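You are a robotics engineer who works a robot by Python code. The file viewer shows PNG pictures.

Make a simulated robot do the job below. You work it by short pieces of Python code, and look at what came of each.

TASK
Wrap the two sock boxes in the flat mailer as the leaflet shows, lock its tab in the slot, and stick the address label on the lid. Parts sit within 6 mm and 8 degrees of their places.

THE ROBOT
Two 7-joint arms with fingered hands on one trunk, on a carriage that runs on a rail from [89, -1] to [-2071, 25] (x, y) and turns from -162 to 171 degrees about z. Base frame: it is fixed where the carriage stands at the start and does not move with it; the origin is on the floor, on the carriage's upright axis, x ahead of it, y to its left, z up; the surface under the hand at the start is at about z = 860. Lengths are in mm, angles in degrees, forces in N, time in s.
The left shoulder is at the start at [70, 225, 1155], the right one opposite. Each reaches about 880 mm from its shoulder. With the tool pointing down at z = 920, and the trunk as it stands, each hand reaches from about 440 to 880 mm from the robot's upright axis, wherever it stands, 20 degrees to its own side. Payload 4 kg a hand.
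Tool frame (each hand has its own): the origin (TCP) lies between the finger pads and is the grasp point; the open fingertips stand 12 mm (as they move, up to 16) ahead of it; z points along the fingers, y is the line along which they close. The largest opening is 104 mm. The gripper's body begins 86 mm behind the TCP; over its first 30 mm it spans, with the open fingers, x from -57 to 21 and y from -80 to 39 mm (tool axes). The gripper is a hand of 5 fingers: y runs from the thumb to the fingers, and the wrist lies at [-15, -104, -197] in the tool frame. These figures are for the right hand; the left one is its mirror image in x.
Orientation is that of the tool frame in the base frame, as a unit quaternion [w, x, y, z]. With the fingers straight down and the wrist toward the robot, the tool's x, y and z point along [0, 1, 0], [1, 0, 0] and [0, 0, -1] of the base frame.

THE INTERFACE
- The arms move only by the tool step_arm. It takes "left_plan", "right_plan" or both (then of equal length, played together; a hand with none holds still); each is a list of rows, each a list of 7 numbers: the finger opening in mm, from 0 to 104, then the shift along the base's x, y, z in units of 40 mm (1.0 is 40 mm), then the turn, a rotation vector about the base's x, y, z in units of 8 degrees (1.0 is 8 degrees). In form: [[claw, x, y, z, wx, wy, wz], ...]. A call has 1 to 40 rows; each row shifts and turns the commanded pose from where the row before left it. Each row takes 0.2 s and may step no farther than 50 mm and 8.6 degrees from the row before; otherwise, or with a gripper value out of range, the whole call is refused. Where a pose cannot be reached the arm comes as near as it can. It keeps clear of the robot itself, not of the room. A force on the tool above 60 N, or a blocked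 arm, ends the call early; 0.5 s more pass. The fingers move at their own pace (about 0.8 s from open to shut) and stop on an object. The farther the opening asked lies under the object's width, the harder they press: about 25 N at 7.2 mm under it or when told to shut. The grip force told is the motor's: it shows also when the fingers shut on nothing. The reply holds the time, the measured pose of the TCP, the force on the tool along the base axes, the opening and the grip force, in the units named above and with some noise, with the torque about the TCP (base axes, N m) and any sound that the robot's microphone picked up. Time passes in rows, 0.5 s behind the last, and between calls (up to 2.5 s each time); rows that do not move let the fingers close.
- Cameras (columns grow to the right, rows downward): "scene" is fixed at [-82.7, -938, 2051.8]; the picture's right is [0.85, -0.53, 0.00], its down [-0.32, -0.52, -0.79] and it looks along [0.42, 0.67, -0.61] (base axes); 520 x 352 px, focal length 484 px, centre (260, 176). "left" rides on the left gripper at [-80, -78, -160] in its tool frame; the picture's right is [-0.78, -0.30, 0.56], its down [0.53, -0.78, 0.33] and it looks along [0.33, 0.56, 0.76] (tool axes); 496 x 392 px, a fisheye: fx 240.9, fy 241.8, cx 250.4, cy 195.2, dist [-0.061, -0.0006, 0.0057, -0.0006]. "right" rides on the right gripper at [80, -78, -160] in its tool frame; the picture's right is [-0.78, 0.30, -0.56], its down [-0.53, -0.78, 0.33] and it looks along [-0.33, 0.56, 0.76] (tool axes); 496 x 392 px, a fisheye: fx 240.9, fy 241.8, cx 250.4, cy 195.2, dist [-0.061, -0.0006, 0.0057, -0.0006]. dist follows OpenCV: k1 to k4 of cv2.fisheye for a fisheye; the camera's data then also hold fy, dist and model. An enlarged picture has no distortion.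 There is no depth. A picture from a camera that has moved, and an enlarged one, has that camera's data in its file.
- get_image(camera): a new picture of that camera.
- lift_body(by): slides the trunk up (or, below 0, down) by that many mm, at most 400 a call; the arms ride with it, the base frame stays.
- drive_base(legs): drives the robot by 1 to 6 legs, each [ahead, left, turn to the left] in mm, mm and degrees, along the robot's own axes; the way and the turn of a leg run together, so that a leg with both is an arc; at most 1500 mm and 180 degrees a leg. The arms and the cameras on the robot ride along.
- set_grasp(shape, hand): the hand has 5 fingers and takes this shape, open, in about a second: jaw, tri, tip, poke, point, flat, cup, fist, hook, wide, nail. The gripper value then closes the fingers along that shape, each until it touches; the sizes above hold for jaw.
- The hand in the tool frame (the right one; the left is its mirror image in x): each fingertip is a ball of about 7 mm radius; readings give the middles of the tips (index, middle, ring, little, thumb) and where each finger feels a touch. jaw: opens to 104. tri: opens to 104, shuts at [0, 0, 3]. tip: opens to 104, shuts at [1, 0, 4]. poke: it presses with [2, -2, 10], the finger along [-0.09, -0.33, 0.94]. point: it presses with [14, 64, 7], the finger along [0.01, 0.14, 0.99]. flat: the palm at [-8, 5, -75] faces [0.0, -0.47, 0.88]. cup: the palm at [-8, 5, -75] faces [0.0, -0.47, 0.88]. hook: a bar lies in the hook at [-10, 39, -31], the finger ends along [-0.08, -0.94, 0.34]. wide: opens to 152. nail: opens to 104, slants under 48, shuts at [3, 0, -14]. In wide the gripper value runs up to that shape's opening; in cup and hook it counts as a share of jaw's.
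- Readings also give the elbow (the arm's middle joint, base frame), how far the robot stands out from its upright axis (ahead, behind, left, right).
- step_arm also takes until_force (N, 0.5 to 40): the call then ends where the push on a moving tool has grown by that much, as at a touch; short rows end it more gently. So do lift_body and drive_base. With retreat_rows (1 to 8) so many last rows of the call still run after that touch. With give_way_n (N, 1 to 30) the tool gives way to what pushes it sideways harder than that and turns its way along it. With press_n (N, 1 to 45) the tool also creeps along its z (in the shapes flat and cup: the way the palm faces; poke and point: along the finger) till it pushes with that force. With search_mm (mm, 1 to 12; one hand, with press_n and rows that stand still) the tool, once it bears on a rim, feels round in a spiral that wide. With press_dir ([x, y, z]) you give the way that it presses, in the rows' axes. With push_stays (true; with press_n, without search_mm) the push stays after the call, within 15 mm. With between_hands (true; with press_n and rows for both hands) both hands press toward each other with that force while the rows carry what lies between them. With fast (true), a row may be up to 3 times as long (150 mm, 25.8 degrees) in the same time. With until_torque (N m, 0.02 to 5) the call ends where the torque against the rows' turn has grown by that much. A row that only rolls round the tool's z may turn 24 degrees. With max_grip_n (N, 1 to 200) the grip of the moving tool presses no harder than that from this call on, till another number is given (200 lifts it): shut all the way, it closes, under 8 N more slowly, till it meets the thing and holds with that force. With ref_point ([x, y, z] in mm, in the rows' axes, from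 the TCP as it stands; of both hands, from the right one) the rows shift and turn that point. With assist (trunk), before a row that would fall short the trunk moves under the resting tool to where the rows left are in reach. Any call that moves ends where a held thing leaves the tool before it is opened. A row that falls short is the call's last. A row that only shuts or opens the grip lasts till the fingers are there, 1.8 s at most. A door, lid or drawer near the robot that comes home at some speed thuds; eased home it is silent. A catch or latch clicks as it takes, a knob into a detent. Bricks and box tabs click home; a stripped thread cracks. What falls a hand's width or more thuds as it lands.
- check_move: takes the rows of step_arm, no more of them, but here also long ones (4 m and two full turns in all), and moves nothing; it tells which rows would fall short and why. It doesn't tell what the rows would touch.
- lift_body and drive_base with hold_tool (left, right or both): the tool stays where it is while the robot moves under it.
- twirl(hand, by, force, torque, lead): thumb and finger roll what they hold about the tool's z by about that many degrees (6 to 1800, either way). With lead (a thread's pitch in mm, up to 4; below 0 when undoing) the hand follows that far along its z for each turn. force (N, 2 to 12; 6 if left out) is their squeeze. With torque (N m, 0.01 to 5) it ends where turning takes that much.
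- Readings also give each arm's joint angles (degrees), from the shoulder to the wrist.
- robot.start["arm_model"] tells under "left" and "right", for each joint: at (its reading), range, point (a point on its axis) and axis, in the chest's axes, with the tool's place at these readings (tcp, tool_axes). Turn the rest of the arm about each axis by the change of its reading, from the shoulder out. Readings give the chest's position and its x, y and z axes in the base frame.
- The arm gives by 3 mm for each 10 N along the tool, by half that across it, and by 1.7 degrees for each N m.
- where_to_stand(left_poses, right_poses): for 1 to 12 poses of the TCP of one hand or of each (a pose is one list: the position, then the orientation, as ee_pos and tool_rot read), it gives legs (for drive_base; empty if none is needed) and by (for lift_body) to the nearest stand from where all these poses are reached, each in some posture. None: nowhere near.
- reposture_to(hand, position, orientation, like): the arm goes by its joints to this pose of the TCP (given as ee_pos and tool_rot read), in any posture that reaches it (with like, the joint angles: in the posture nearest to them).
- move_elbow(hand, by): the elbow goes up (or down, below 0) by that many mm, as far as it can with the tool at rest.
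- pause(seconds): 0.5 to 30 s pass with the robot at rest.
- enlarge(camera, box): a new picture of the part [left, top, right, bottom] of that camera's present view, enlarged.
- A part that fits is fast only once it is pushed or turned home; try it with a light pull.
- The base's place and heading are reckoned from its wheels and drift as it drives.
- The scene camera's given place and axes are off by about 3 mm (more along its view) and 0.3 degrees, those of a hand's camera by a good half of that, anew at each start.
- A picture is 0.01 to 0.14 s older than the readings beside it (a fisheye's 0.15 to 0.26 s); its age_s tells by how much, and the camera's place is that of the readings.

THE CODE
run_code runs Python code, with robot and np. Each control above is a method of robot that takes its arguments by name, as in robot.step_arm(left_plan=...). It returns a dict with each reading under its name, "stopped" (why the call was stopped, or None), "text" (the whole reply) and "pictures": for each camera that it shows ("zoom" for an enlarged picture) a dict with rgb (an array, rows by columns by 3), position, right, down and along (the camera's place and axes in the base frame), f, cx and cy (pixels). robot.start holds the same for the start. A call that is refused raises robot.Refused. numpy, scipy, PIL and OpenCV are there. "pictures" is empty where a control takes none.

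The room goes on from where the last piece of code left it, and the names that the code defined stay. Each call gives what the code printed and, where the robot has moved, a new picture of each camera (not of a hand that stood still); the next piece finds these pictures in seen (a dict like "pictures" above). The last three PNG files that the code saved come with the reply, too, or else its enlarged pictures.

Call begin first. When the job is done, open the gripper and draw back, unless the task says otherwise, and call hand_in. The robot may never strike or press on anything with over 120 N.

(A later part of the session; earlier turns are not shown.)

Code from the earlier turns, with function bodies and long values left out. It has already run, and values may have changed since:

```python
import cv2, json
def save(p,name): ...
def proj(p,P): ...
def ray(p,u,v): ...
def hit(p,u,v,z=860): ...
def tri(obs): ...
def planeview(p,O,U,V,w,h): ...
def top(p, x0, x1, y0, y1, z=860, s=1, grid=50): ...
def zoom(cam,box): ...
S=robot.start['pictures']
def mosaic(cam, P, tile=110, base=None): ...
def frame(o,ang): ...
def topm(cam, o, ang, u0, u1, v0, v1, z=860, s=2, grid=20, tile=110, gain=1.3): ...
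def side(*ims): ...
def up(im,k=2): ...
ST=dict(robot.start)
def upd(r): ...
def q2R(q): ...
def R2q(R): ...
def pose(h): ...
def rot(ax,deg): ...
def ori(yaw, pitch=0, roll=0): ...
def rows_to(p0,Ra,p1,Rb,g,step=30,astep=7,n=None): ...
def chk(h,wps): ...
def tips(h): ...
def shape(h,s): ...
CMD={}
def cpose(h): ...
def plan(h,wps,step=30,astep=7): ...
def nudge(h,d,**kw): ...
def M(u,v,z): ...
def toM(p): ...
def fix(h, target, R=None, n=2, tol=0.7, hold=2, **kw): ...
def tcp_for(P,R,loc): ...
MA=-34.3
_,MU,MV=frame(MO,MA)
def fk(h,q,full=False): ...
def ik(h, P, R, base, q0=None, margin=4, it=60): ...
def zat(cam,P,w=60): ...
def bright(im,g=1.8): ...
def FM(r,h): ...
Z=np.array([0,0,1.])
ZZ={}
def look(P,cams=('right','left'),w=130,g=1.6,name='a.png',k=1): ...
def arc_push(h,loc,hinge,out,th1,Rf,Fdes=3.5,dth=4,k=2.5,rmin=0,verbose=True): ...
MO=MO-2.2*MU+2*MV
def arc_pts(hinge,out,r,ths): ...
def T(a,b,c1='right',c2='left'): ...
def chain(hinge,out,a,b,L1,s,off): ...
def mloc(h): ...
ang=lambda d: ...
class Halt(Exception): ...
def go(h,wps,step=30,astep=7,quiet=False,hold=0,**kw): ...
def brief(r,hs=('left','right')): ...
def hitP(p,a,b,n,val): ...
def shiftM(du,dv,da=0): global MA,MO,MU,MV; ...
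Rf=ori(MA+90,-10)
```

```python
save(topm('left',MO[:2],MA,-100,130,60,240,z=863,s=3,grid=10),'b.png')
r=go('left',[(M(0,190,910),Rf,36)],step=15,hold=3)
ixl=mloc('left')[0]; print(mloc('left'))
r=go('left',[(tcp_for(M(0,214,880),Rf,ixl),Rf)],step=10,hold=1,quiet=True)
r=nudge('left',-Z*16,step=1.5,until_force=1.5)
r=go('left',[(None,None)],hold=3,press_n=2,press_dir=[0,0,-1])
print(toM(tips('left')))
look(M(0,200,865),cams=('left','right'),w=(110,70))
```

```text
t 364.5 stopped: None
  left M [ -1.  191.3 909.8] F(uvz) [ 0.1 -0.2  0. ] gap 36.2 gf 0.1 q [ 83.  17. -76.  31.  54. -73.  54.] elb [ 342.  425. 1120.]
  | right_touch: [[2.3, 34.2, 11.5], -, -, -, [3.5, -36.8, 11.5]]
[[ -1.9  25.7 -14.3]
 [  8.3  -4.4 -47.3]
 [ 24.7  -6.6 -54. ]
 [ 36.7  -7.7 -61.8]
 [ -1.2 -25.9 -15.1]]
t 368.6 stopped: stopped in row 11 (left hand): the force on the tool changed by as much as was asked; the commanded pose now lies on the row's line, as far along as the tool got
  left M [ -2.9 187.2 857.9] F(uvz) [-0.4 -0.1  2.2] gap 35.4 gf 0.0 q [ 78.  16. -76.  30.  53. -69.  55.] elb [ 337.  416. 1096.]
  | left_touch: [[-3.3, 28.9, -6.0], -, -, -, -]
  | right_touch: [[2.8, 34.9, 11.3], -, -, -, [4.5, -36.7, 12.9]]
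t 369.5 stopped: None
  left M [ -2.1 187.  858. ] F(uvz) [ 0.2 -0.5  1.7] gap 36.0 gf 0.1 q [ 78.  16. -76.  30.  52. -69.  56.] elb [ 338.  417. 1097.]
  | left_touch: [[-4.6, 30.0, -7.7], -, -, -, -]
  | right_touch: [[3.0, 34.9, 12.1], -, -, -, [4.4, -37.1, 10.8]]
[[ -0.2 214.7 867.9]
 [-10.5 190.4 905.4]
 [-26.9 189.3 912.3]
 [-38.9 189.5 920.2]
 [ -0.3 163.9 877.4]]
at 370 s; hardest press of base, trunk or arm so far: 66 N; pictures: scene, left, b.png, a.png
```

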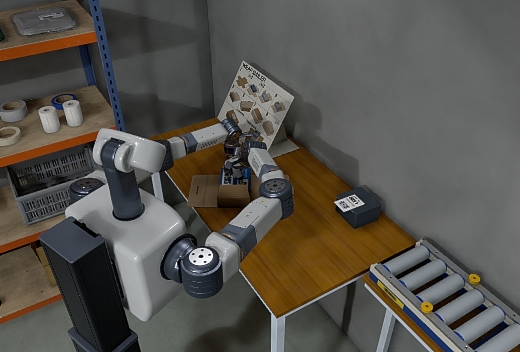

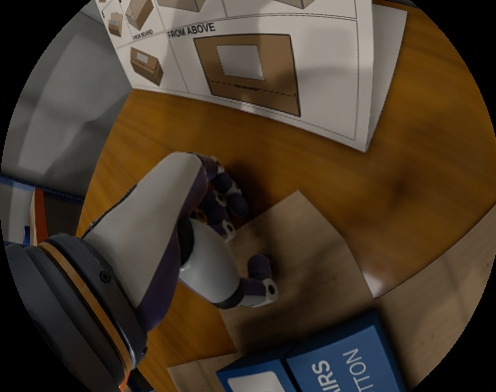

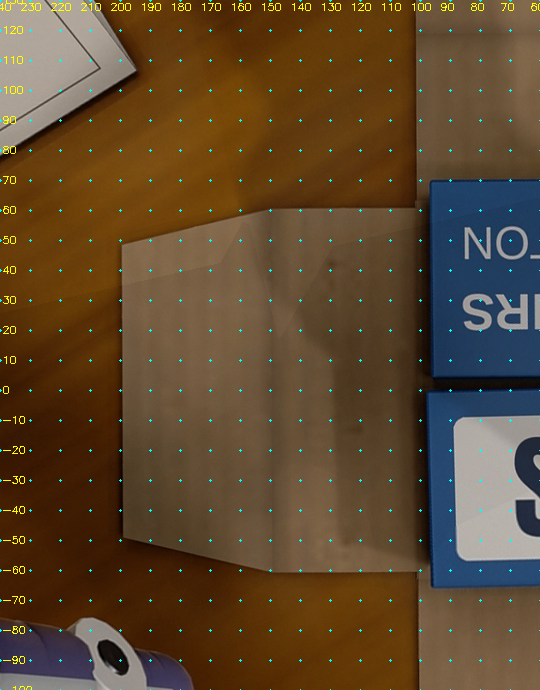

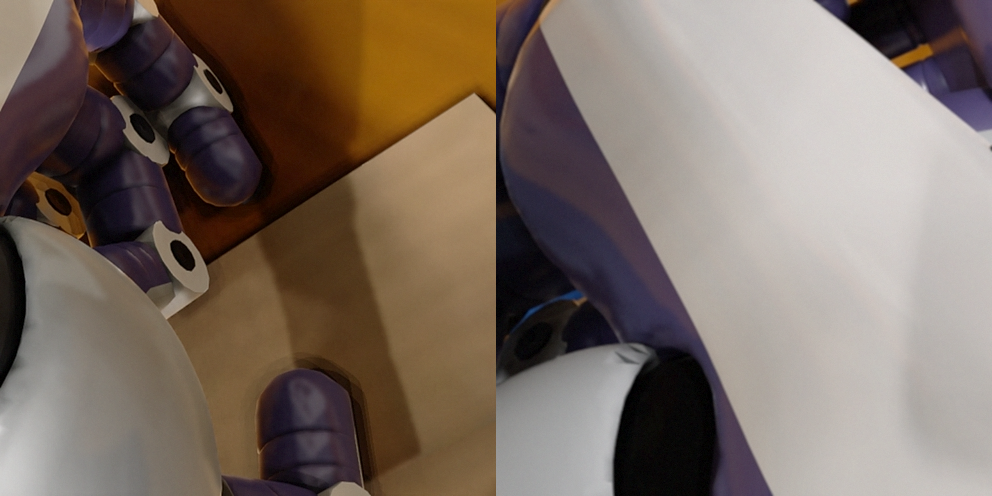

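```python
Rf=ori(MA+90,-6)
r=go('left',[(tcp_for(M(0,213,871),Rf,ixl),Rf)],astep=2,quiet=True)
r=nudge('left',-Z*6,step=1,until_force=1.5,quiet=True)
r=go('left',[(None,None)],hold=3,press_n=2,press_dir=[0,0,-1])
for i in range(12):
    r=nudge('left',-MV*2,step=2,quiet=True,hold=0)
    print(toM(tips('left')[0]),FM(r,'left'),r.get('left_touch'))
    if FM(r,'left')[1]>7: break
loc=np.array([-2,20,-6.]); p,R=pose('left'); ce=toM(p+R@loc); print(ce)
arc_push('left',loc,M(0,ce[1]-49.5,861),MV,58,lambda th: ori(MA+90,np.interp(th,[5,40],[-6,-12])),Fdes=8.5,dth=6,rmin=38)
look(M(0,175,890),cams=('left',),w=(150,))
```

```text
t 372.8 stopped: None
  left M [ -2.1 186.  855.8] F(uvz) [ 0.2 -0.2  1.5] gap 36.4 gf 0.0 q [ 77.  19. -77.  37.  49. -69.  61.] elb [ 328.  431. 1091.]
  | left_touch: [[-5.2, 26.5, -8.4], -, -, -, -]
  | right_touch: [[2.4, 34.8, 12.8], -, -, -, [4.6, -37.4, 12.2]]
[ -0.3 211.2 867. ] [0.9 0.8 2.4] [[-5.4, 22.9, -6.9], None, None, None, None]
[ -1.6 209.7 869.3] [0.5 1.2 3.3] [[-4.9, 22.2, -6.4], None, None, None, None]
[ -0.2 209.1 867.7] [0.6 0.4 4.3] [[-4.8, 21.9, -6.1], None, None, None, None]
[ -2.  205.7 866.1] [0.7 1.2 4. ] [[-4.9, 22.5, -5.9], None, None, None, None]
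[ -2.4 206.1 867.7] [-0.7  3.2  2. ] [[-1.3, 22.9, -8.2], None, None, None, None]
[ -0.7 205.6 866.6] [1.9 7.1 4.3] [[-0.5, 22.8, -7.3], None, None, None, None]
[  0.1 197.4 860.1]
th -1.1 r 49.5 Fr 7.0 Ft 4.4 [[-0.5, 22.8, -7.3]]
th 0.9 r 51.0 Fr 8.5 Ft 3.7 [[0.0, 23.1, -7.0]]
th 1.3 r 51.1 Fr 9.6 Ft -0.1 [[0.8, 22.7, -7.6]]
th 1.9 r 49.8 Fr 10.7 Ft -0.3 [[2.4, 22.5, -8.4]]
th 3.7 r 50.8 Fr 11.5 Ft -0.2 [[1.8, 21.4, -7.5]]
th 11.0 r 52.4 Fr 11.0 Ft -1.6 [[3.4, 20.1, -8.1]]
th 17.1 r 52.3 Fr 9.5 Ft -1.4 [[2.5, 19.7, -8.0]]
th 23.2 r 51.8 Fr 7.8 Ft -2.3 [[2.4, 19.9, -7.6]]
th 29.0 r 52.8 Fr 7.4 Ft -1.7 [[2.0, 20.5, -6.9]]
th 36.7 r 53.1 Fr 9.8 Ft -3.4 [[-1.8, 22.6, -7.1]]
th 41.6 r 53.3 Fr 5.4 Ft -2.0 [[-6.1, 18.2, -7.7]]
th 49.1 r 48.4 Fr 0.0 Ft -0.3 None
th 54.9 r 46.6 Fr -0.1 Ft 0.5 None
at 387 s; hardest press of base, trunk or arm so far: 66 N; pictures: scene, left, a.png
```

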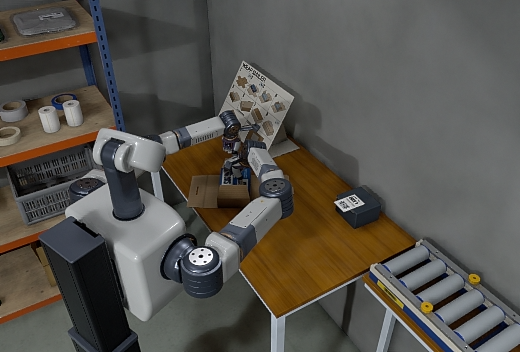

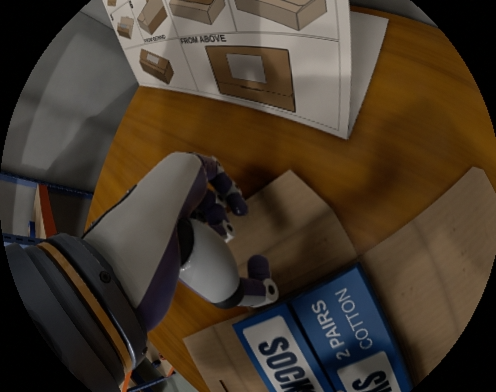

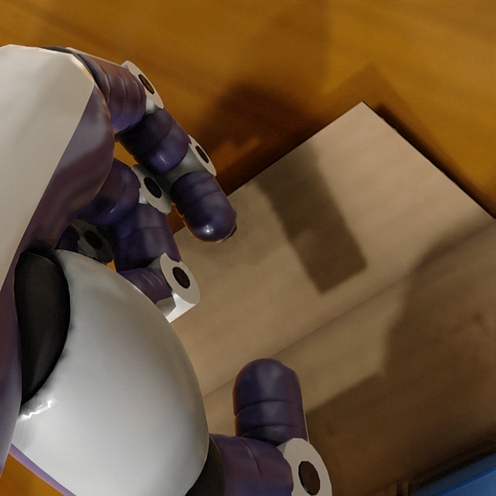

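```python
d=ray(ZZ['left'],362,102); c=ZZ['left']['position']
for z in (863,870,875,880,885): print(toM(hit(ZZ['left'],362,102,z)))
r=go('left',[(tcp_for(M(0,190,915),Rf,ixl),Rf),(tcp_for(M(0,222,895),Rf,ixl),Rf),(tcp_for(M(0,220,872),Rf,ixl),Rf)],step=10,hold=2)
z0=ZZ['left']; look(M(20,190,875),cams=('left',),w=(130,))
```

```text
[ 44.1 201.4 863. ]
[ 45.2 198.4 870. ]
[ 46.  196.2 875. ]
[ 46.8 194.  880. ]
[ 47.5 191.9 885. ]
t 389.6 stopped: None
  left M [ -2.2 193.4 859.8] F(uvz) [0.  0.3 1. ] gap 36.3 gf 0.0 q [ 77.  17. -74.  33.  48. -68.  58.] elb [ 334.  424. 1093.]
  | left_touch: [-, -, -, -, [1.3, -20.4, -8.0]]
  | right_touch: [[3.6, 34.8, 10.7], -, -, -, [3.3, -36.5, 11.9]]
at 390 s; hardest press of base, trunk or arm so far: 66 N; pictures: scene, left, a.png
```

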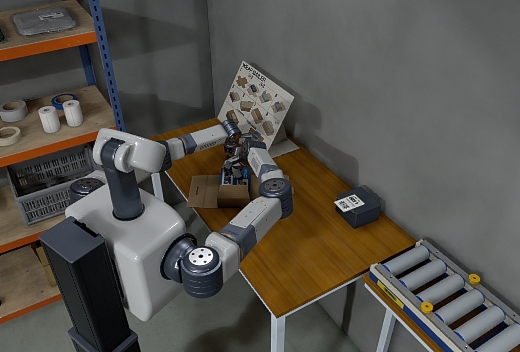

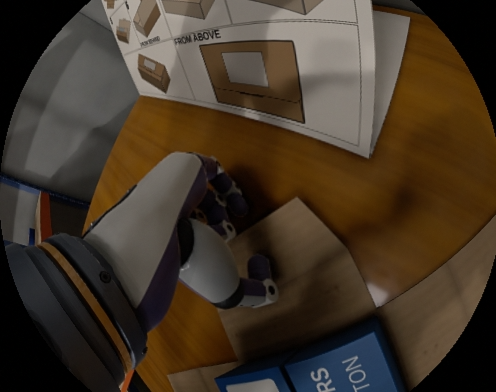

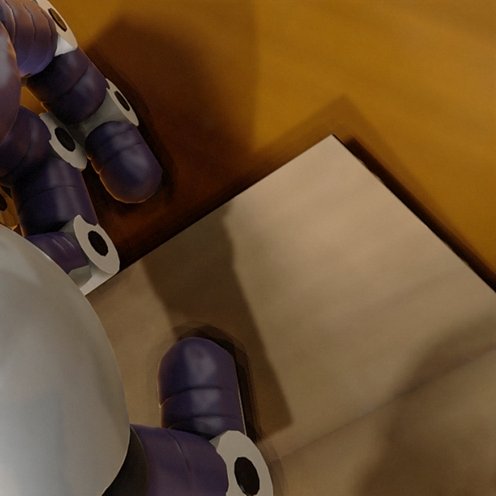

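```python
r=nudge('left',Z*25+MV*5,step=10,quiet=True)
r=nudge('right',Z*45,step=10,quiet=True)
r=go('right',[(M(60,-20,975),ori(85,0)),(M(130,-50,960),ori(70,0)),(M(130,-50,886),ori(70,0))],step=20,hold=1,quiet=True)
r=nudge('right',-Z*18,step=3,until_force=3,quiet=True)
r=go('right',[(None,None)],hold=5,press_n=14,push_stays=True)
Rf=ori(MA+90,-13)
r=go('left',[(tcp_for(M(0,222,895),Rf,ixl),Rf,52)],hold=3,quiet=True); ixl=mloc('left')[0]; print(mloc('left')[[0,4]])
r=go('left',[(tcp_for(M(0,218,878),Rf,ixl),Rf)],step=8,quiet=True)
r=nudge('left',-Z*12,step=1.5,until_force=1.5)
r=nudge('left',Z*1.5,quiet=True)
print(toM(tips('left')[[0,4]]))
for i in range(12):
    r=nudge('left',-MV*2,step=2,quiet=True,hold=0)
    print(toM(tips('left')[0]),FM(r,'left'),r.get('left_touch'))
    if FM(r,'left')[1]>2.2: break
look(M(20,190,875),cams=('left','right'),w=(130,80))
```

```text
t 398.5 stopped: None
  right M [128.8 -48.4 873.9] F(uvz) [-0.1 -0.9 11.2] gap 50.9 gf 0.0 q [  93.   13. -113.   67.  101.  -34.    1.] elb [ 548. -131. 1169.]
  | right_touch: [[3.4, 33.9, 11.9], -, -, -, [3.7, -36.5, 10.8]]
[[ -1.2  32.7 -11. ]
 [  0.2 -34.  -12.4]]
t 403.1 stopped: stopped in row 8 (left hand): the force on the tool changed by as much as was asked; the commanded pose now lies on the row's line, as far along as the tool got
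  left M [ -0.8 184.4 864.9] F(uvz) [ 0.7 -0.   0.5] gap 52.1 gf 0.0 q [ 80.  12. -70.  20.  53. -70.  48.] elb [ 352.  395. 1104.]
  | left_touch: [[-2.8, 31.1, -1.4], -, -, -, -]
  | right_touch: [[3.4, 33.7, 12.8], -, -, -, [4.0, -37.1, 12.7]]
[[ -1.5 217.7 870.7]
 [ -1.5 152.4 886.2]]
[ -1.7 216.8 870.4] [ 0.3 -0.1 -0.7] None
[ -3.6 214.1 870. ] [ 0.2 -0.6  0. ] None
[ -2.5 211.4 870.7] [0.1 0.3 0.1] None
[ -3.1 210.6 868.9] [-0.1  0.2 -0.2] None
[ -1.4 208.9 870.1] [0.2 0.2 0.8] None
[ -2.1 208.2 870.9] [ 0.6 -0.1 -0.6] None
[ -1.7 206.4 871.2] [0.8 0.2 1.5] None
[ -1.5 203.9 869.1] [ 0.3 -0.1 -0.2] None
[ -0.8 203.1 867.7] [-0.7  0.5  0.3] [[-3.7, 31.9, -3.7], None, None, None, None]
[ -1.7 202.1 868.5] [0.1 0.1 0.9] None
[ -0.3 199.  867.1] [ 0.6  0.4 -0.4] None
[ -1.3 195.9 868.2] [ 0.5 -0.5  0.1] None
at 415 s; hardest press of base, trunk or arm so far: 66 N; pictures: scene, right, left, a.png
```

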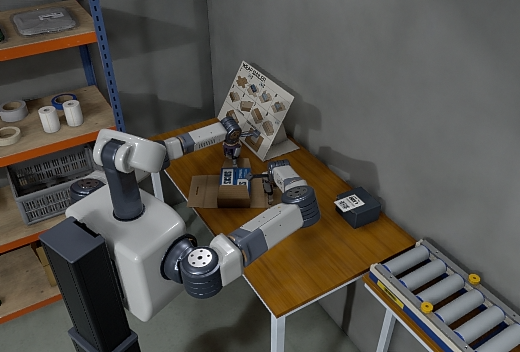

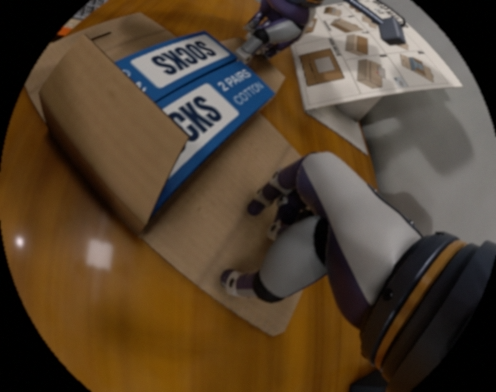

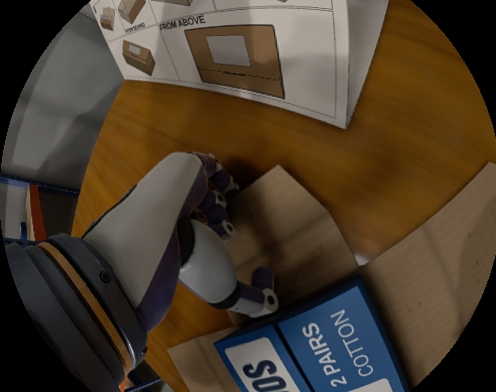

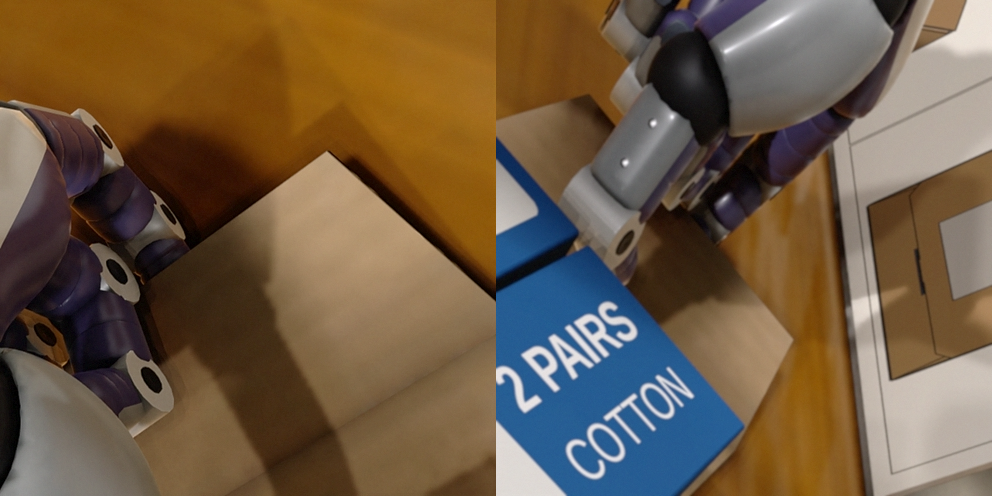

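```python
hg=M(0,101,861.5)
for a,b,s,pit in [(3,22,45,-15),(10,28,42,-17),(20,30,40,-17),(30,31,39,-16),(40,31,38,-15),(50,31,38,-14),(60,31,38,-13),(70,31,38,-12),(80,31,38,-12),(88,31,38,-12),(95,31,38,-12)]:
    Rr=ori(MA+90,pit)
    r=go('left',[(tcp_for(chain(hg,MV,a,b,48,s,9),Rr,ixl),Rr)],step=6,astep=3,quiet=True)
    print(a,toM(tips('left')[0]),FM(r,'left'),r.get('left_touch'))
    if np.linalg.norm(FM(r,'left'))>6: break
look(M(20,100,915),cams=('left','right'),w=(200,110))
```

```text
3 [ -1.8 194.5 873.5] [-0.7 -0.4 -0.4] None
10 [ -2.5 189.2 887.3] [-0.2  0.5 -0.4] [[0.4, 29.3, -15.6], None, None, None, None]
20 [ -1.5 179.8 901.6] [-0.4  1.7 -0.5] [[0.0, 28.6, -13.2], [12.3, 29.1, -22.5], None, None, None]
30 [ -1.1 168.2 915. ] [-0.6  2.2 -0.1] [[-0.2, 27.6, -12.8], [9.6, 26.6, -21.9], None, None, None]
40 [ -2.5 158.8 925.5] [ 0.8  1.8 -0.8] [[0.2, 26.4, -10.8], None, None, None, None]
50 [ -2.  147.9 934.6] [-0.3  1.1  0.2] [[-0.3, 27.0, -9.8], None, None, None, None]
60 [ -2.4 134.8 941.7] [ 0.3  1.  -0.3] [[0.0, 27.8, -10.5], None, None, None, None]
70 [ -3.3 120.  945. ] [1.2 1.3 0.8] [[0.6, 27.8, -9.2], None, None, None, None]
80 [ -3.2 105.  947.5] [ 0.8  1.  -0.1] [[0.8, 28.0, -7.3], None, None, None, None]
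88 [ -2.3  93.1 947. ] [ 0.4  0.5 -0.2] [[-1.2, 29.8, -4.0], None, None, None, None]
95 [ -2.4  82.8 944.5] [0.5 1.6 0.3] [[-2.7, 31.6, -3.2], None, None, None, None]
at 427 s; hardest press of base, trunk or arm so far: 66 N; pictures: scene, left, a.png
```

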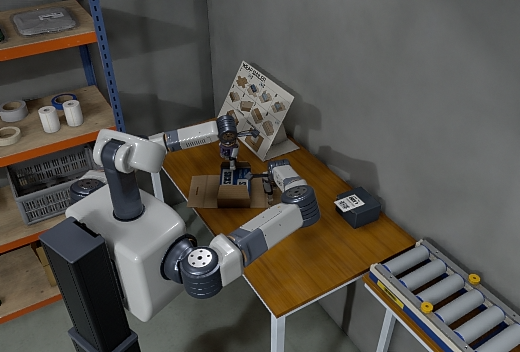

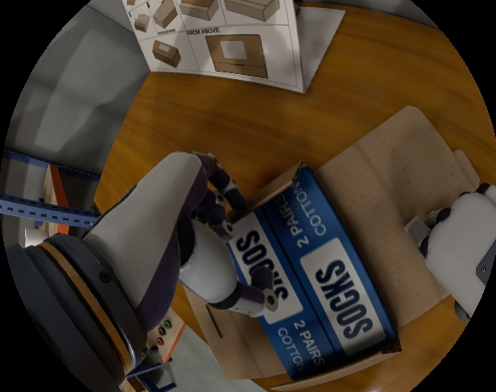

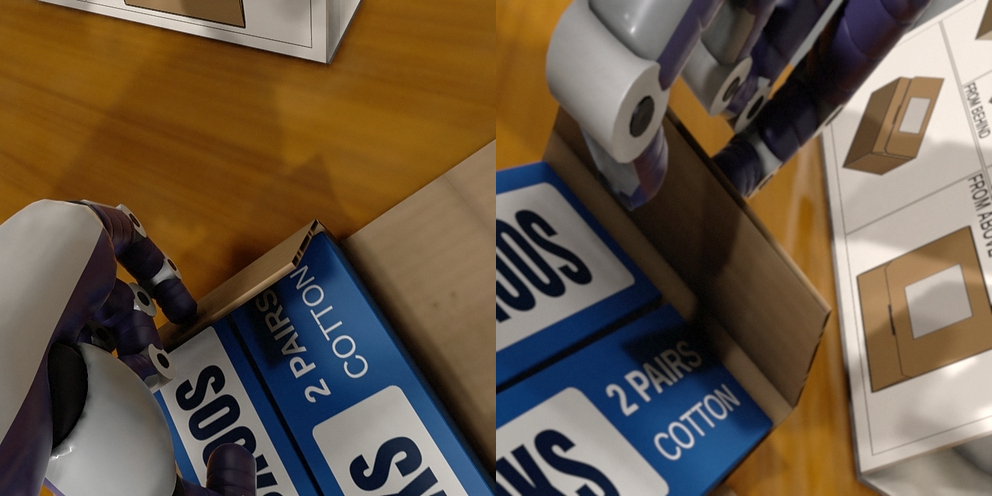

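```python
a=T((293,263),(831,308),'left','right'); b=T((317,220),(794,408),'left','right'); print(a,b)
angf=lambda d: np.degrees(np.arctan2(d[2],d[1]))
print(angf(b[0]-[0,101,861.5]),angf(a[0]-b[0]))
save(topm('left',MO[:2],MA,-80,80,-120,140,z=902,s=3.5,grid=10),'b.png')
```

```text
(array([ 49. ,  68.7, 952.4]), [np.float64(0.1), np.float64(0.1)]) (array([ 60.2,  96.5, 909.1]), [np.float64(0.1), np.float64(0.1)])
95.45576981395499 122.67567782673153
at 427 s; hardest press of base, trunk or arm so far: 66 N; pictures: b.png
```

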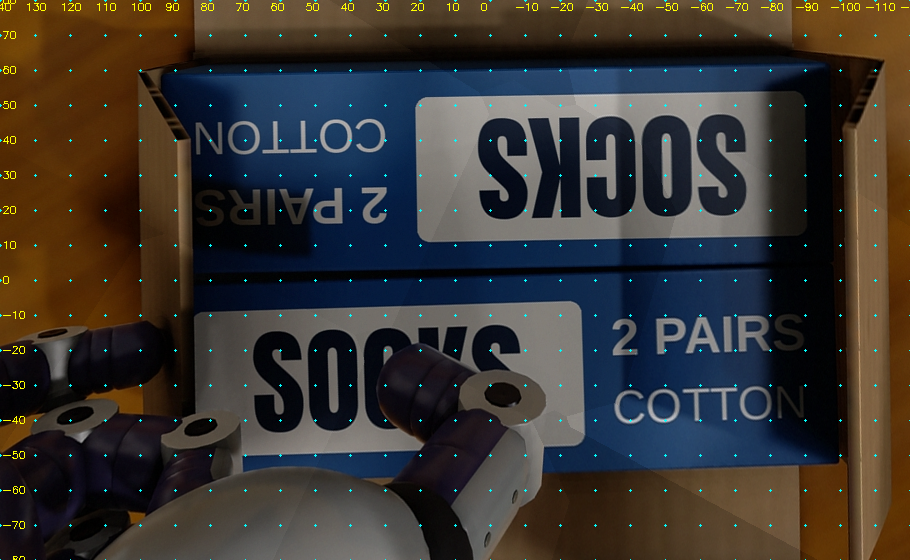

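```python
for a,b,s,pit in [(99,36,37,-12),(100,46,36,-12),(100,56,35,-12),(99,66,34,-12),(98,76,34,-12),(96,85,34,-12)]:
    Rr=ori(MA+90,pit)
    r=go('left',[(tcp_for(chain(hg,MV,a,b,48,s,10),Rr,ixl),Rr)],step=4,astep=3,quiet=True)
    print(a,b,toM(tips('left')[0]),FM(r,'left'),r.get('left_touch'))
    if np.linalg.norm(FM(r,'left'))>8: break
look(M(20,90,905),cams=('left','right'),w=(200,110))
```

```text
99 36 [ -2.3  76.1 943.8] [1.4 1.  0.4] [[-3.3, 31.5, -3.3], None, None, None, None]
100 46 [ -3.8  69.7 937.6] [0.4 2.5 0.9] [[-3.8, 31.1, -3.2], None, None, None, None]
100 56 [ -3.1  66.1 933.8] [-0.7  1.6  2. ] [[-3.9, 30.2, -2.9], None, None, None, None]
99 66 [ -1.4  63.6 927.5] [0.  0.  3.2] [[-4.1, 30.5, -3.4], None, None, None, None]
98 76 [ -2.9  61.5 923.7] [-0.3  0.7  2.3] [[-4.3, 30.9, -3.0], None, None, None, None]
96 85 [ -2.8  62.2 919.9] [ 0.2 -0.8  1.8] [[-3.2, 30.1, -3.4], None, None, None, None]
at 432 s; hardest press of base, trunk or arm so far: 66 N; pictures: scene, left, a.png
```

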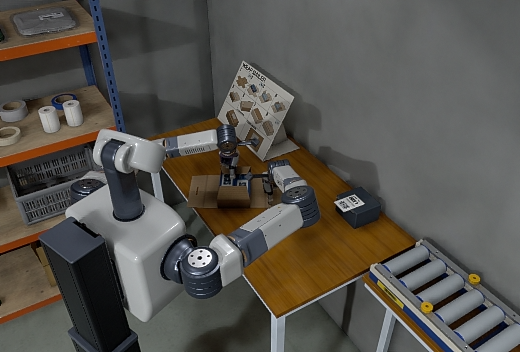

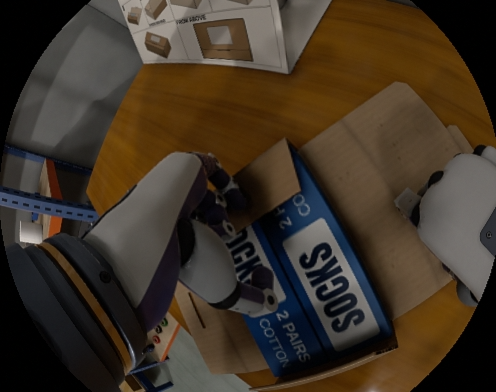

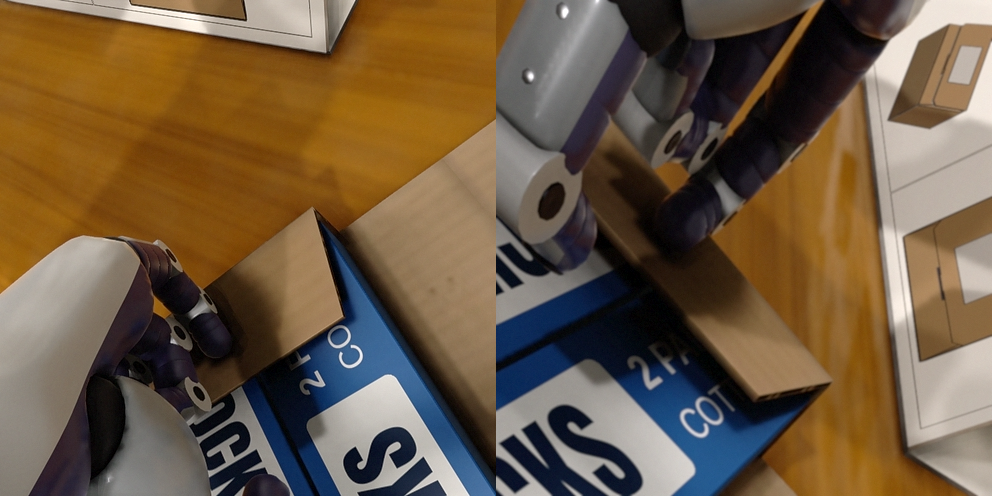

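```python
r=nudge('left',Z*25+MV*10,step=6,quiet=True); r=nudge('left',Z*50+MV*10,step=12,quiet=True)
r=nudge('right',Z*100,step=20,hold=2,quiet=True)
look(M(20,90,915),cams=('left','right'),w=(150,110))
cases=[('right',M(25,10,905),ori(MA+90,0)),('left',M(-150,0,860),ori(MA,6)),('left',M(-130,0,900),ori(MA,35)),('left',M(-47,0,922),ori(MA,30)),
('right',M(205,0,858),ori(MA+180,6)),('right',M(205,0,858),ori(MA+165,6)),('right',M(100,0,960),ori(MA+180,10)),('right',M(90,0,930),ori(MA+160,30)),('right',M(-10,0,925),ori(MA+150,25)),('right',M(-10,0,925),ori(MA+110,25))]
for hd in (40,47,55):
  for cz in (1100,1160,1230):
    res=[ik(h,P,R,(71,-3,hd,cz),margin=6) for h,P,R in cases]
    print(hd,cz,[int(x[1]) for x in res],[int(x[2][3][2]) for x in res])
```

```text
40 1100 [0, 0, 0, 0, 30, 10, 2, 0, 0, 0] [965, 937, 892, 918, 1072, 1069, 1116, 983, 941, 911]
40 1160 [0, 0, 0, 0, 34, 15, 1, 0, 0, 0] [995, 974, 933, 955, 1103, 1100, 1145, 1023, 978, 946]
40 1230 [0, 0, 0, 0, 44, 26, 5, 0, 0, 0] [1035, 1022, 984, 1003, 1141, 1136, 1180, 1081, 1026, 991]
47 1100 [0, 0, 0, 0, 13, 0, 0, 0, 0, 0] [959, 944, 897, 929, 1070, 1035, 1056, 964, 934, 913]
47 1160 [0, 0, 0, 0, 18, 0, 0, 0, 0, 0] [991, 980, 937, 965, 1101, 1095, 1086, 1003, 972, 949]
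47 1230 [0, 0, 0, 0, 28, 10, 0, 0, 0, 0] [1032, 1027, 989, 1014, 1138, 1134, 1131, 1056, 1020, 995]
55 1100 [0, 0, 0, 0, 0, 0, 0, 0, 0, 0] [959, 958, 910, 947, 1046, 1005, 1029, 955, 935, 927]
55 1160 [0, 0, 0, 0, 2, 0, 0, 0, 0, 0] [994, 994, 950, 985, 1098, 1046, 1062, 995, 975, 965]
55 1230 [0, 0, 0, 0, 13, 0, 0, 0, 0, 0] [1037, 1041, 1004, 1035, 1135, 1105, 1106, 1045, 1023, 1009]
at 437 s; hardest press of base, trunk or arm so far: 66 N; pictures: scene, right, left, a.png
```

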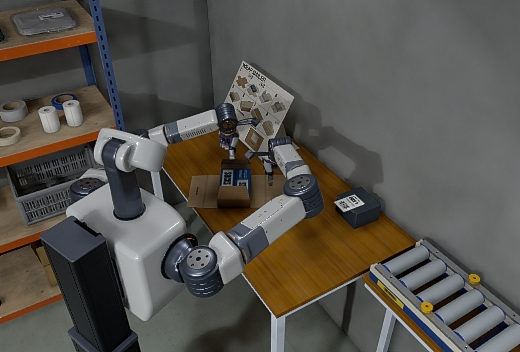

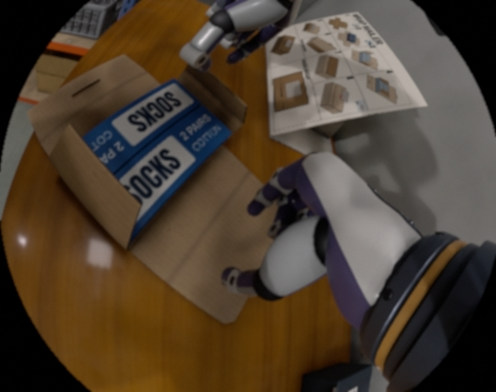

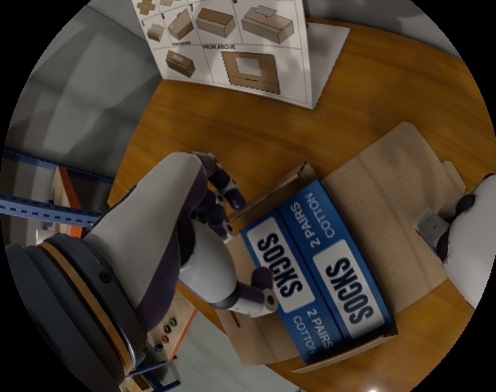

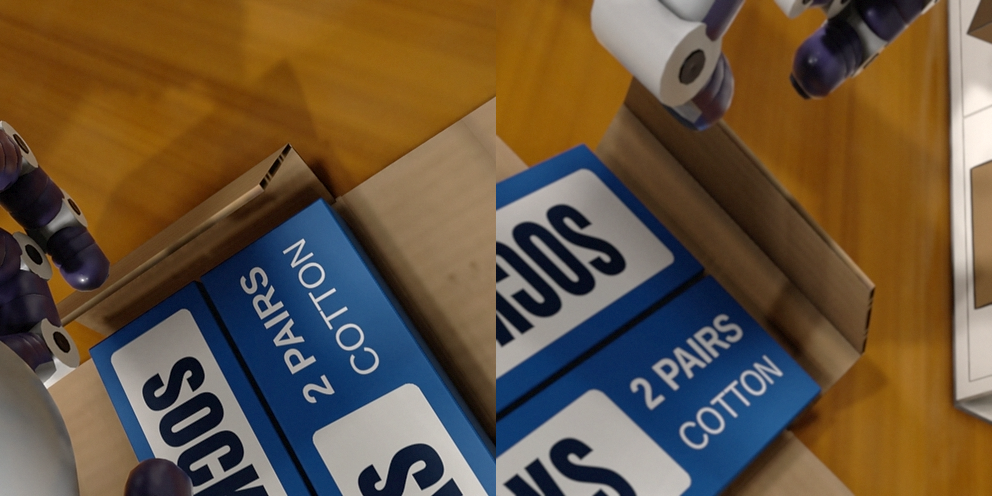

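```python
print(hit(S['scene'],145,143),hit(S['scene'],205,120))
r=go('left',[([600,400,1040],ori(20,0),48),([540,300,1050],ori(-25,5),48)],hold=1)
r=go('right',[([640,60,1050],ori(50,10))],hold=1)
r=upd(robot.drive_base(legs=[[13,-4.8,0],[0,0,34]])); CMD.clear(); brief(r); print(r['robot x, y, heading'],r['chest position'],r['stands out'])
```

```text
[427.8 857.1 860. ] [743.6 894.3 860. ]
t 440.5 stopped: None
  left M [ -18.1  -91.8 1049.3] F(uvz) [-0.2  0.3 -0.6] gap 47.5 gf 0.0 q [ 77.  48. -59. 111.  78. -72.  15.] elb [ 198.  543. 1114.]
t 442.8 stopped: None
  right M [ 195.  -239.7 1050. ] F(uvz) [-0.3  0.5  0.7] gap 50.0 gf 0.1 q [ 126.   51. -121.  117.   77.  -40.   46.] elb [ 478. -361. 1282.]
t 445.3 stopped: None
  left M [-322.9  -41.4 1049.5] F(uvz) [-0.7  1.  -0.9] gap 47.5 gf 0.1 q [ 77.  48. -59. 111.  78. -72.  16.] elb [-110.  521. 1114.]
  right M [ -64.5  -46.3 1050.6] F(uvz) [ 0.7 -0.5 -0.3] gap 50.0 gf 0.1 q [ 126.   51. -121.  117.   77.  -40.   46.] elb [ 624.  -76. 1280.]
[81.5, -2.2, 53.8] [84.2, -2.0, 1158.8] [598.0, 1485.0, 2004.0, 555.0]
at 445 s; hardest press of base, trunk or arm so far: 66 N; pictures: scene, right, left
```

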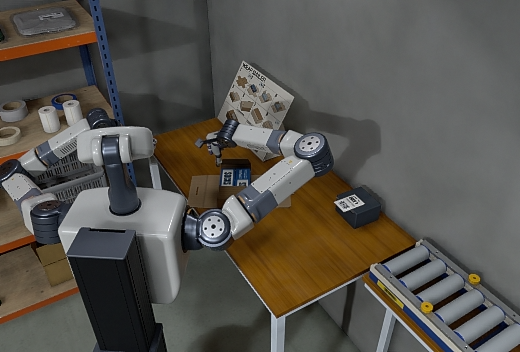

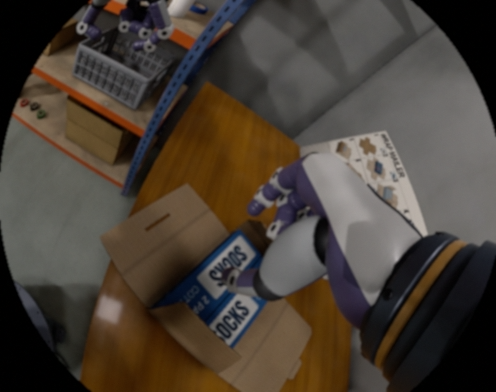

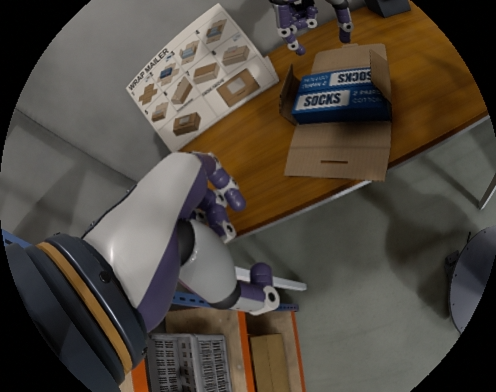

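```python
ANG=dict(n1=84.5,n2=41,f1=68,f2=54,s1=0,s2=0,b1=0,b2=0,b3=0)
def model(A=None):
    A=A or ANG; polys=[]; z0=861.5
    def ch(out,side,h0,segs):
        p=M(0,0,z0)+out*h0; t=0; res=[]
        for L,a,w0,w1 in segs:
            t+=a; q=p+L*(out*np.cos(np.radians(t))+Z*np.sin(np.radians(t)))
            res.append(np.array([p+side*w0,q+side*w1,q-side*w1,p-side*w0])); p=q
        return res
    polys+=ch(-MV,MU,101,[(48,A['n1'],61,61),(50.5,A['n2'],61,49)])
    polys+=ch(MV,MU,101,[(48,A['f1'],61,61),(50.5,A['f2'],61,49)])
    polys+=ch(-MU,MV,63.25,[(52,A['s1'],101,101),(61.5,A['s2'],101,95)])
    polys+=ch(-MU,MV,63.25,[(52,A['s1'],101,101),(29.5,A['s2'],0,0),(5.3,0,26,26)])[2:]
    polys+=ch(MU,MV,63.25,[(55,A['b1'],101,101),(95.3,A['b2'],101,101),(15,A['b3'],25,25)])
    return polys
def ov(p,A=None,g=1.4,k=1):
    im=up(bright(p,g),k).copy()
    for P in model(A):
        pts=np.vstack([np.linspace(P[i],P[(i+1)%4],12) for i in range(4)])
        q=(proj(p,pts)+.5)*k-.5
        cv2.polylines(im,[np.clip(q*16,-1e6,1e6).astype(np.int32)],True,(0,255,0),1,cv2.LINE_AA,4)
    return im
look(M(-30,0,880),cams=('left','right'),w=(160,230))
save(ov(ZZ['left'],k=2),'a.png'); save(ov(ZZ['right'],k=2),'b.png')
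save(topm('left',MO[:2],MA,-190,240,-130,130,z=863,s=2.4,grid=20),'c.png')
```

```text
at 445 s; hardest press of base, trunk or arm so far: 66 N; pictures: a.png, b.png, c.png
```

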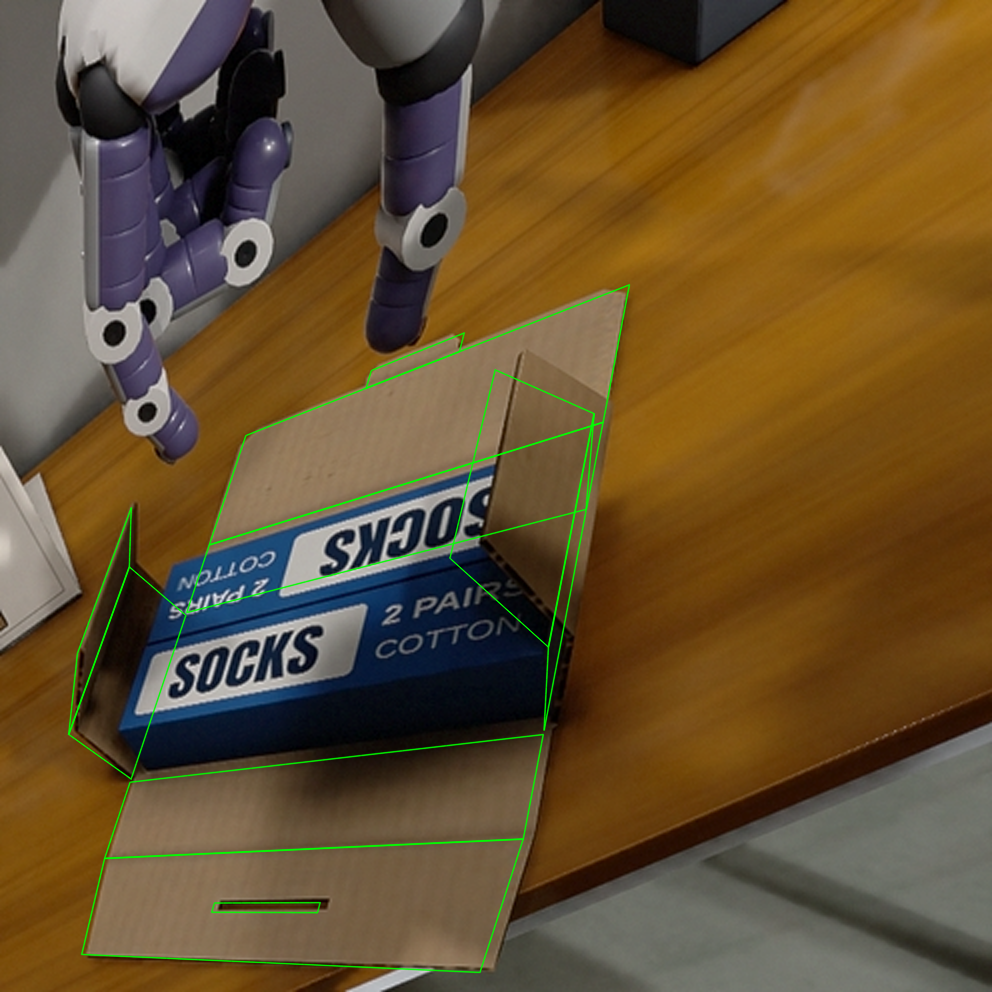

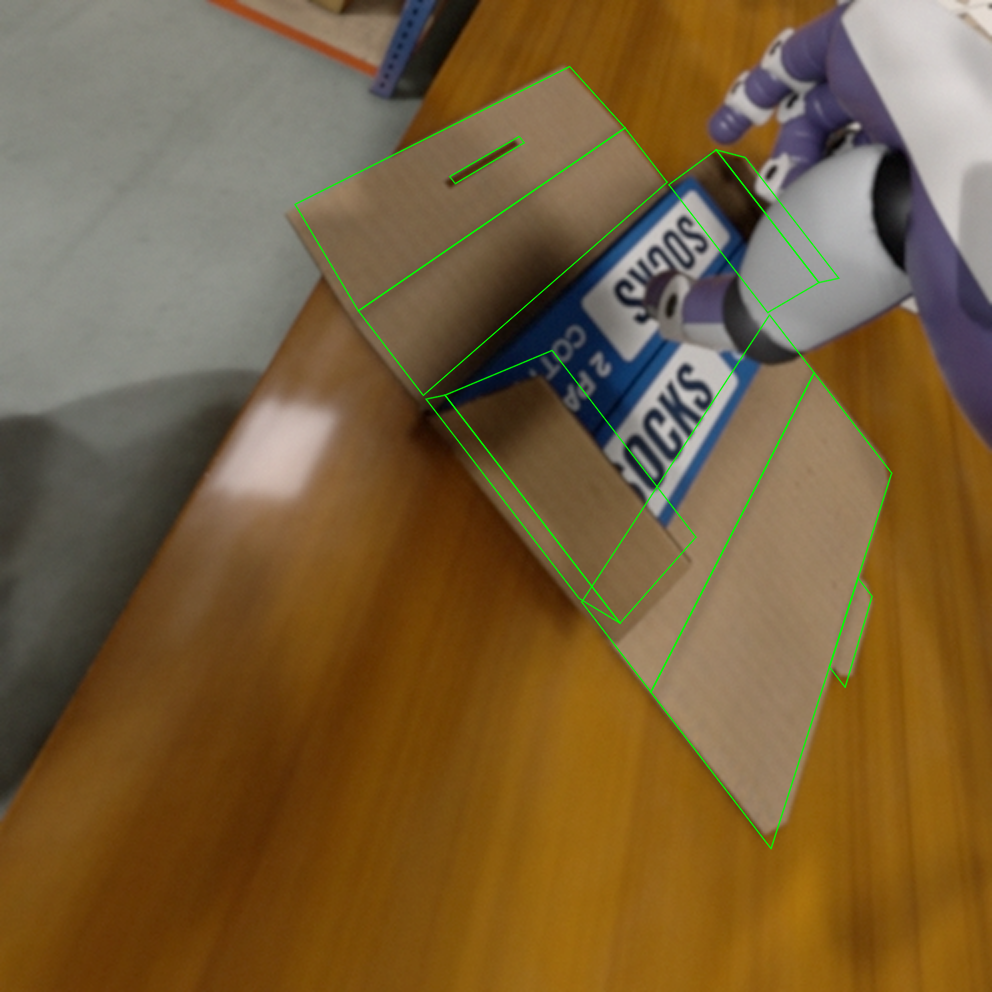

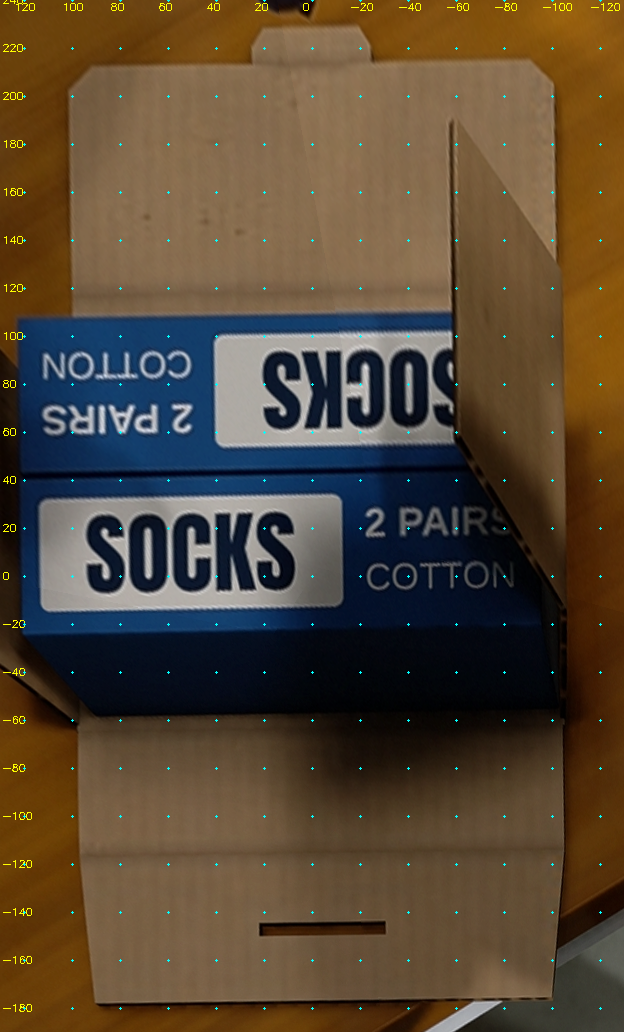

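```python
shiftM(0.7,-2.7,0.7)
def T2(a,b,k=2):
    X,e=tri([(ZZ['left'],a[0]/k,a[1]/k),(ZZ['right'],b[0]/k,b[1]/k)]); return toM(X),np.array(e)
print(T2((572,635),(438,417)),T2((484,541),(540,376)),T2((556,725),(421,407)),T2((523,351),(692,562)),T2((495,968),(288,215)))
print(hitP(ZZ['left'],74/2,728/2,MU,-61),hitP(ZZ['left'],80/2,651/2,MU,-49),hitP(ZZ['left'],136/2,772/2,MU,-61))
```

```text
(array([ -57.4, -108.7,  907.1]), array([0.4, 0.4])) (array([-46.3, -83.2, 950.1]), array([0.5, 0.5])) (array([ -61. , -101.4,  861. ]), array([0.5, 0.5])) (array([ 50.9, -82.6, 951.3]), array([1., 1.])) (array([-175.5,  -94.7,  858.8]), array([0.2, 0.2]))
[-61.  115.4 910.1] [-49.   92.7 949.5] [-61.   97.7 866.8]
at 445 s; hardest press of base, trunk or arm so far: 66 N; pictures: none, as the robot has not moved
```

```python
r=go('right',[(M(28,0,1040),ori(MA+90,10))],hold=1)
shape('right','wide'); WT={}
for g in (110,120,130,140,146,152):
    r=go('right',[(None,None,g)],hold=3,quiet=True); WT[g]=mloc('right'); print(g,r['right_finger_gap'],WT[g][[0,1,2,3,4]].tolist())
```

```text
t 446.6 stopped: None
  right M [  26.9    2.  1040.8] F(uvz) [-1.1  0.1 -0.6] gap 50.0 gf 0.0 q [ 125.   53. -124.  111.   65.  -51.   66.] elb [ 627.  -83. 1272.]
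110 109.3 [[5.4, 60.5, 1.3], [-10.4, 62.5, 2.5], [-27.5, 62.8, -1.9], [-43.0, 57.6, -20.0], [0.3, -61.9, -0.1]]
120 119.9 [[5.9, 66.3, -2.2], [-10.5, 66.8, -1.2], [-26.9, 67.3, -3.4], [-43.5, 63.6, -24.2], [0.1, -67.2, -3.1]]
130 129.4 [[6.0, 72.8, -4.9], [-11.6, 72.7, -5.1], [-27.4, 72.2, -7.5], [-42.1, 65.0, -24.5], [0.0, -72.9, -6.5]]
140 139.7 [[5.7, 75.9, -8.3], [-11.0, 76.7, -7.7], [-27.9, 77.3, -12.6], [-44.2, 73.2, -31.6], [-0.6, -77.6, -9.2]]
146 148.6 [[6.2, 79.5, -12.4], [-10.3, 79.4, -10.2], [-27.7, 79.8, -14.0], [-44.4, 75.0, -34.9], [0.9, -80.7, -12.6]]
152 151.8 [[6.1, 82.6, -14.1], [-11.0, 82.3, -12.6], [-29.2, 83.2, -16.6], [-45.9, 77.6, -37.4], [1.2, -84.2, -15.2]]
at 455 s; hardest press of base, trunk or arm so far: 66 N; pictures: scene, right
```

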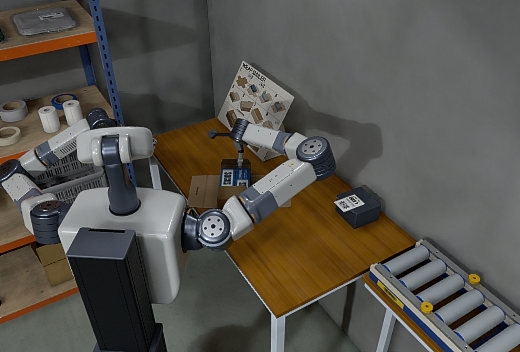

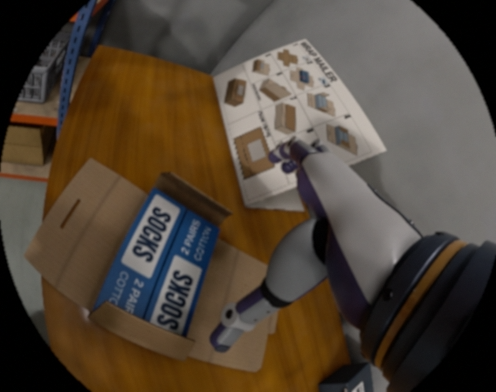

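```python
def wtip(g,i): 
    ks=sorted(WT); return np.array([np.interp(g,ks,[WT[k][i][j] for k in ks]) for j in range(3)])
tw=wtip(152,4); Rw=ori(MA+90,22); U0=24
r=go('right',[(tcp_for(M(U0,-112,985),Rw,tw),Rw,152),(tcp_for(M(U0,-108,950),Rw,tw),Rw)],step=12,hold=1)
for v,z in [(-97,947),(-86,943),(-75,936),(-66,928),(-60,919)]:
    r=go('right',[(tcp_for(M(U0,v,z),Rw,tw),Rw)],step=4,quiet=True)
    print(toM(tips('right')[4]),toM(tips('right')[1]),FM(r,'right'),r.get('right_touch'))
    if np.linalg.norm(FM(r,'right'))>8: break
look(M(0,0,915),cams=('left','right'),w=(130,230))
```

```text
t 457.2 stopped: None
  right M [ 24.9 -25.  968.2] F(uvz) [-0.1  0.2  0.4] gap 151.8 gf 0.1 q [ 110.   60. -123.  124.   26.  -53.   89.] elb [ 642. -105. 1209.]
[ 23.5 -97.7 946.8] [  36.    57.7 1006.7] [ 0.6  0.  -0.1] None
[ 23.3 -86.6 943.9] [  34.    68.6 1003.8] [-0.3  0.5 -0.2] [None, None, None, None, [0.1, -79.1, -8.5]]
[ 25.5 -76.6 936.6] [ 36.1  79.1 996. ] [-0.4 -1.3  0.1] [None, None, None, None, [0.0, -81.7, -10.3]]
[ 23.2 -66.3 929.5] [ 34.1  88.7 990. ] [ 0.7 -0.6  1.1] [None, None, None, None, [-0.1, -82.8, -8.4]]
[ 24.9 -61.8 921.8] [ 35.1  94.1 980. ] [ 0.4 -2.6  2.5] [None, None, None, None, [-0.3, -86.4, -9.6]]
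at 463 s; hardest press of base, trunk or arm so far: 66 N; pictures: scene, right, a.png
```

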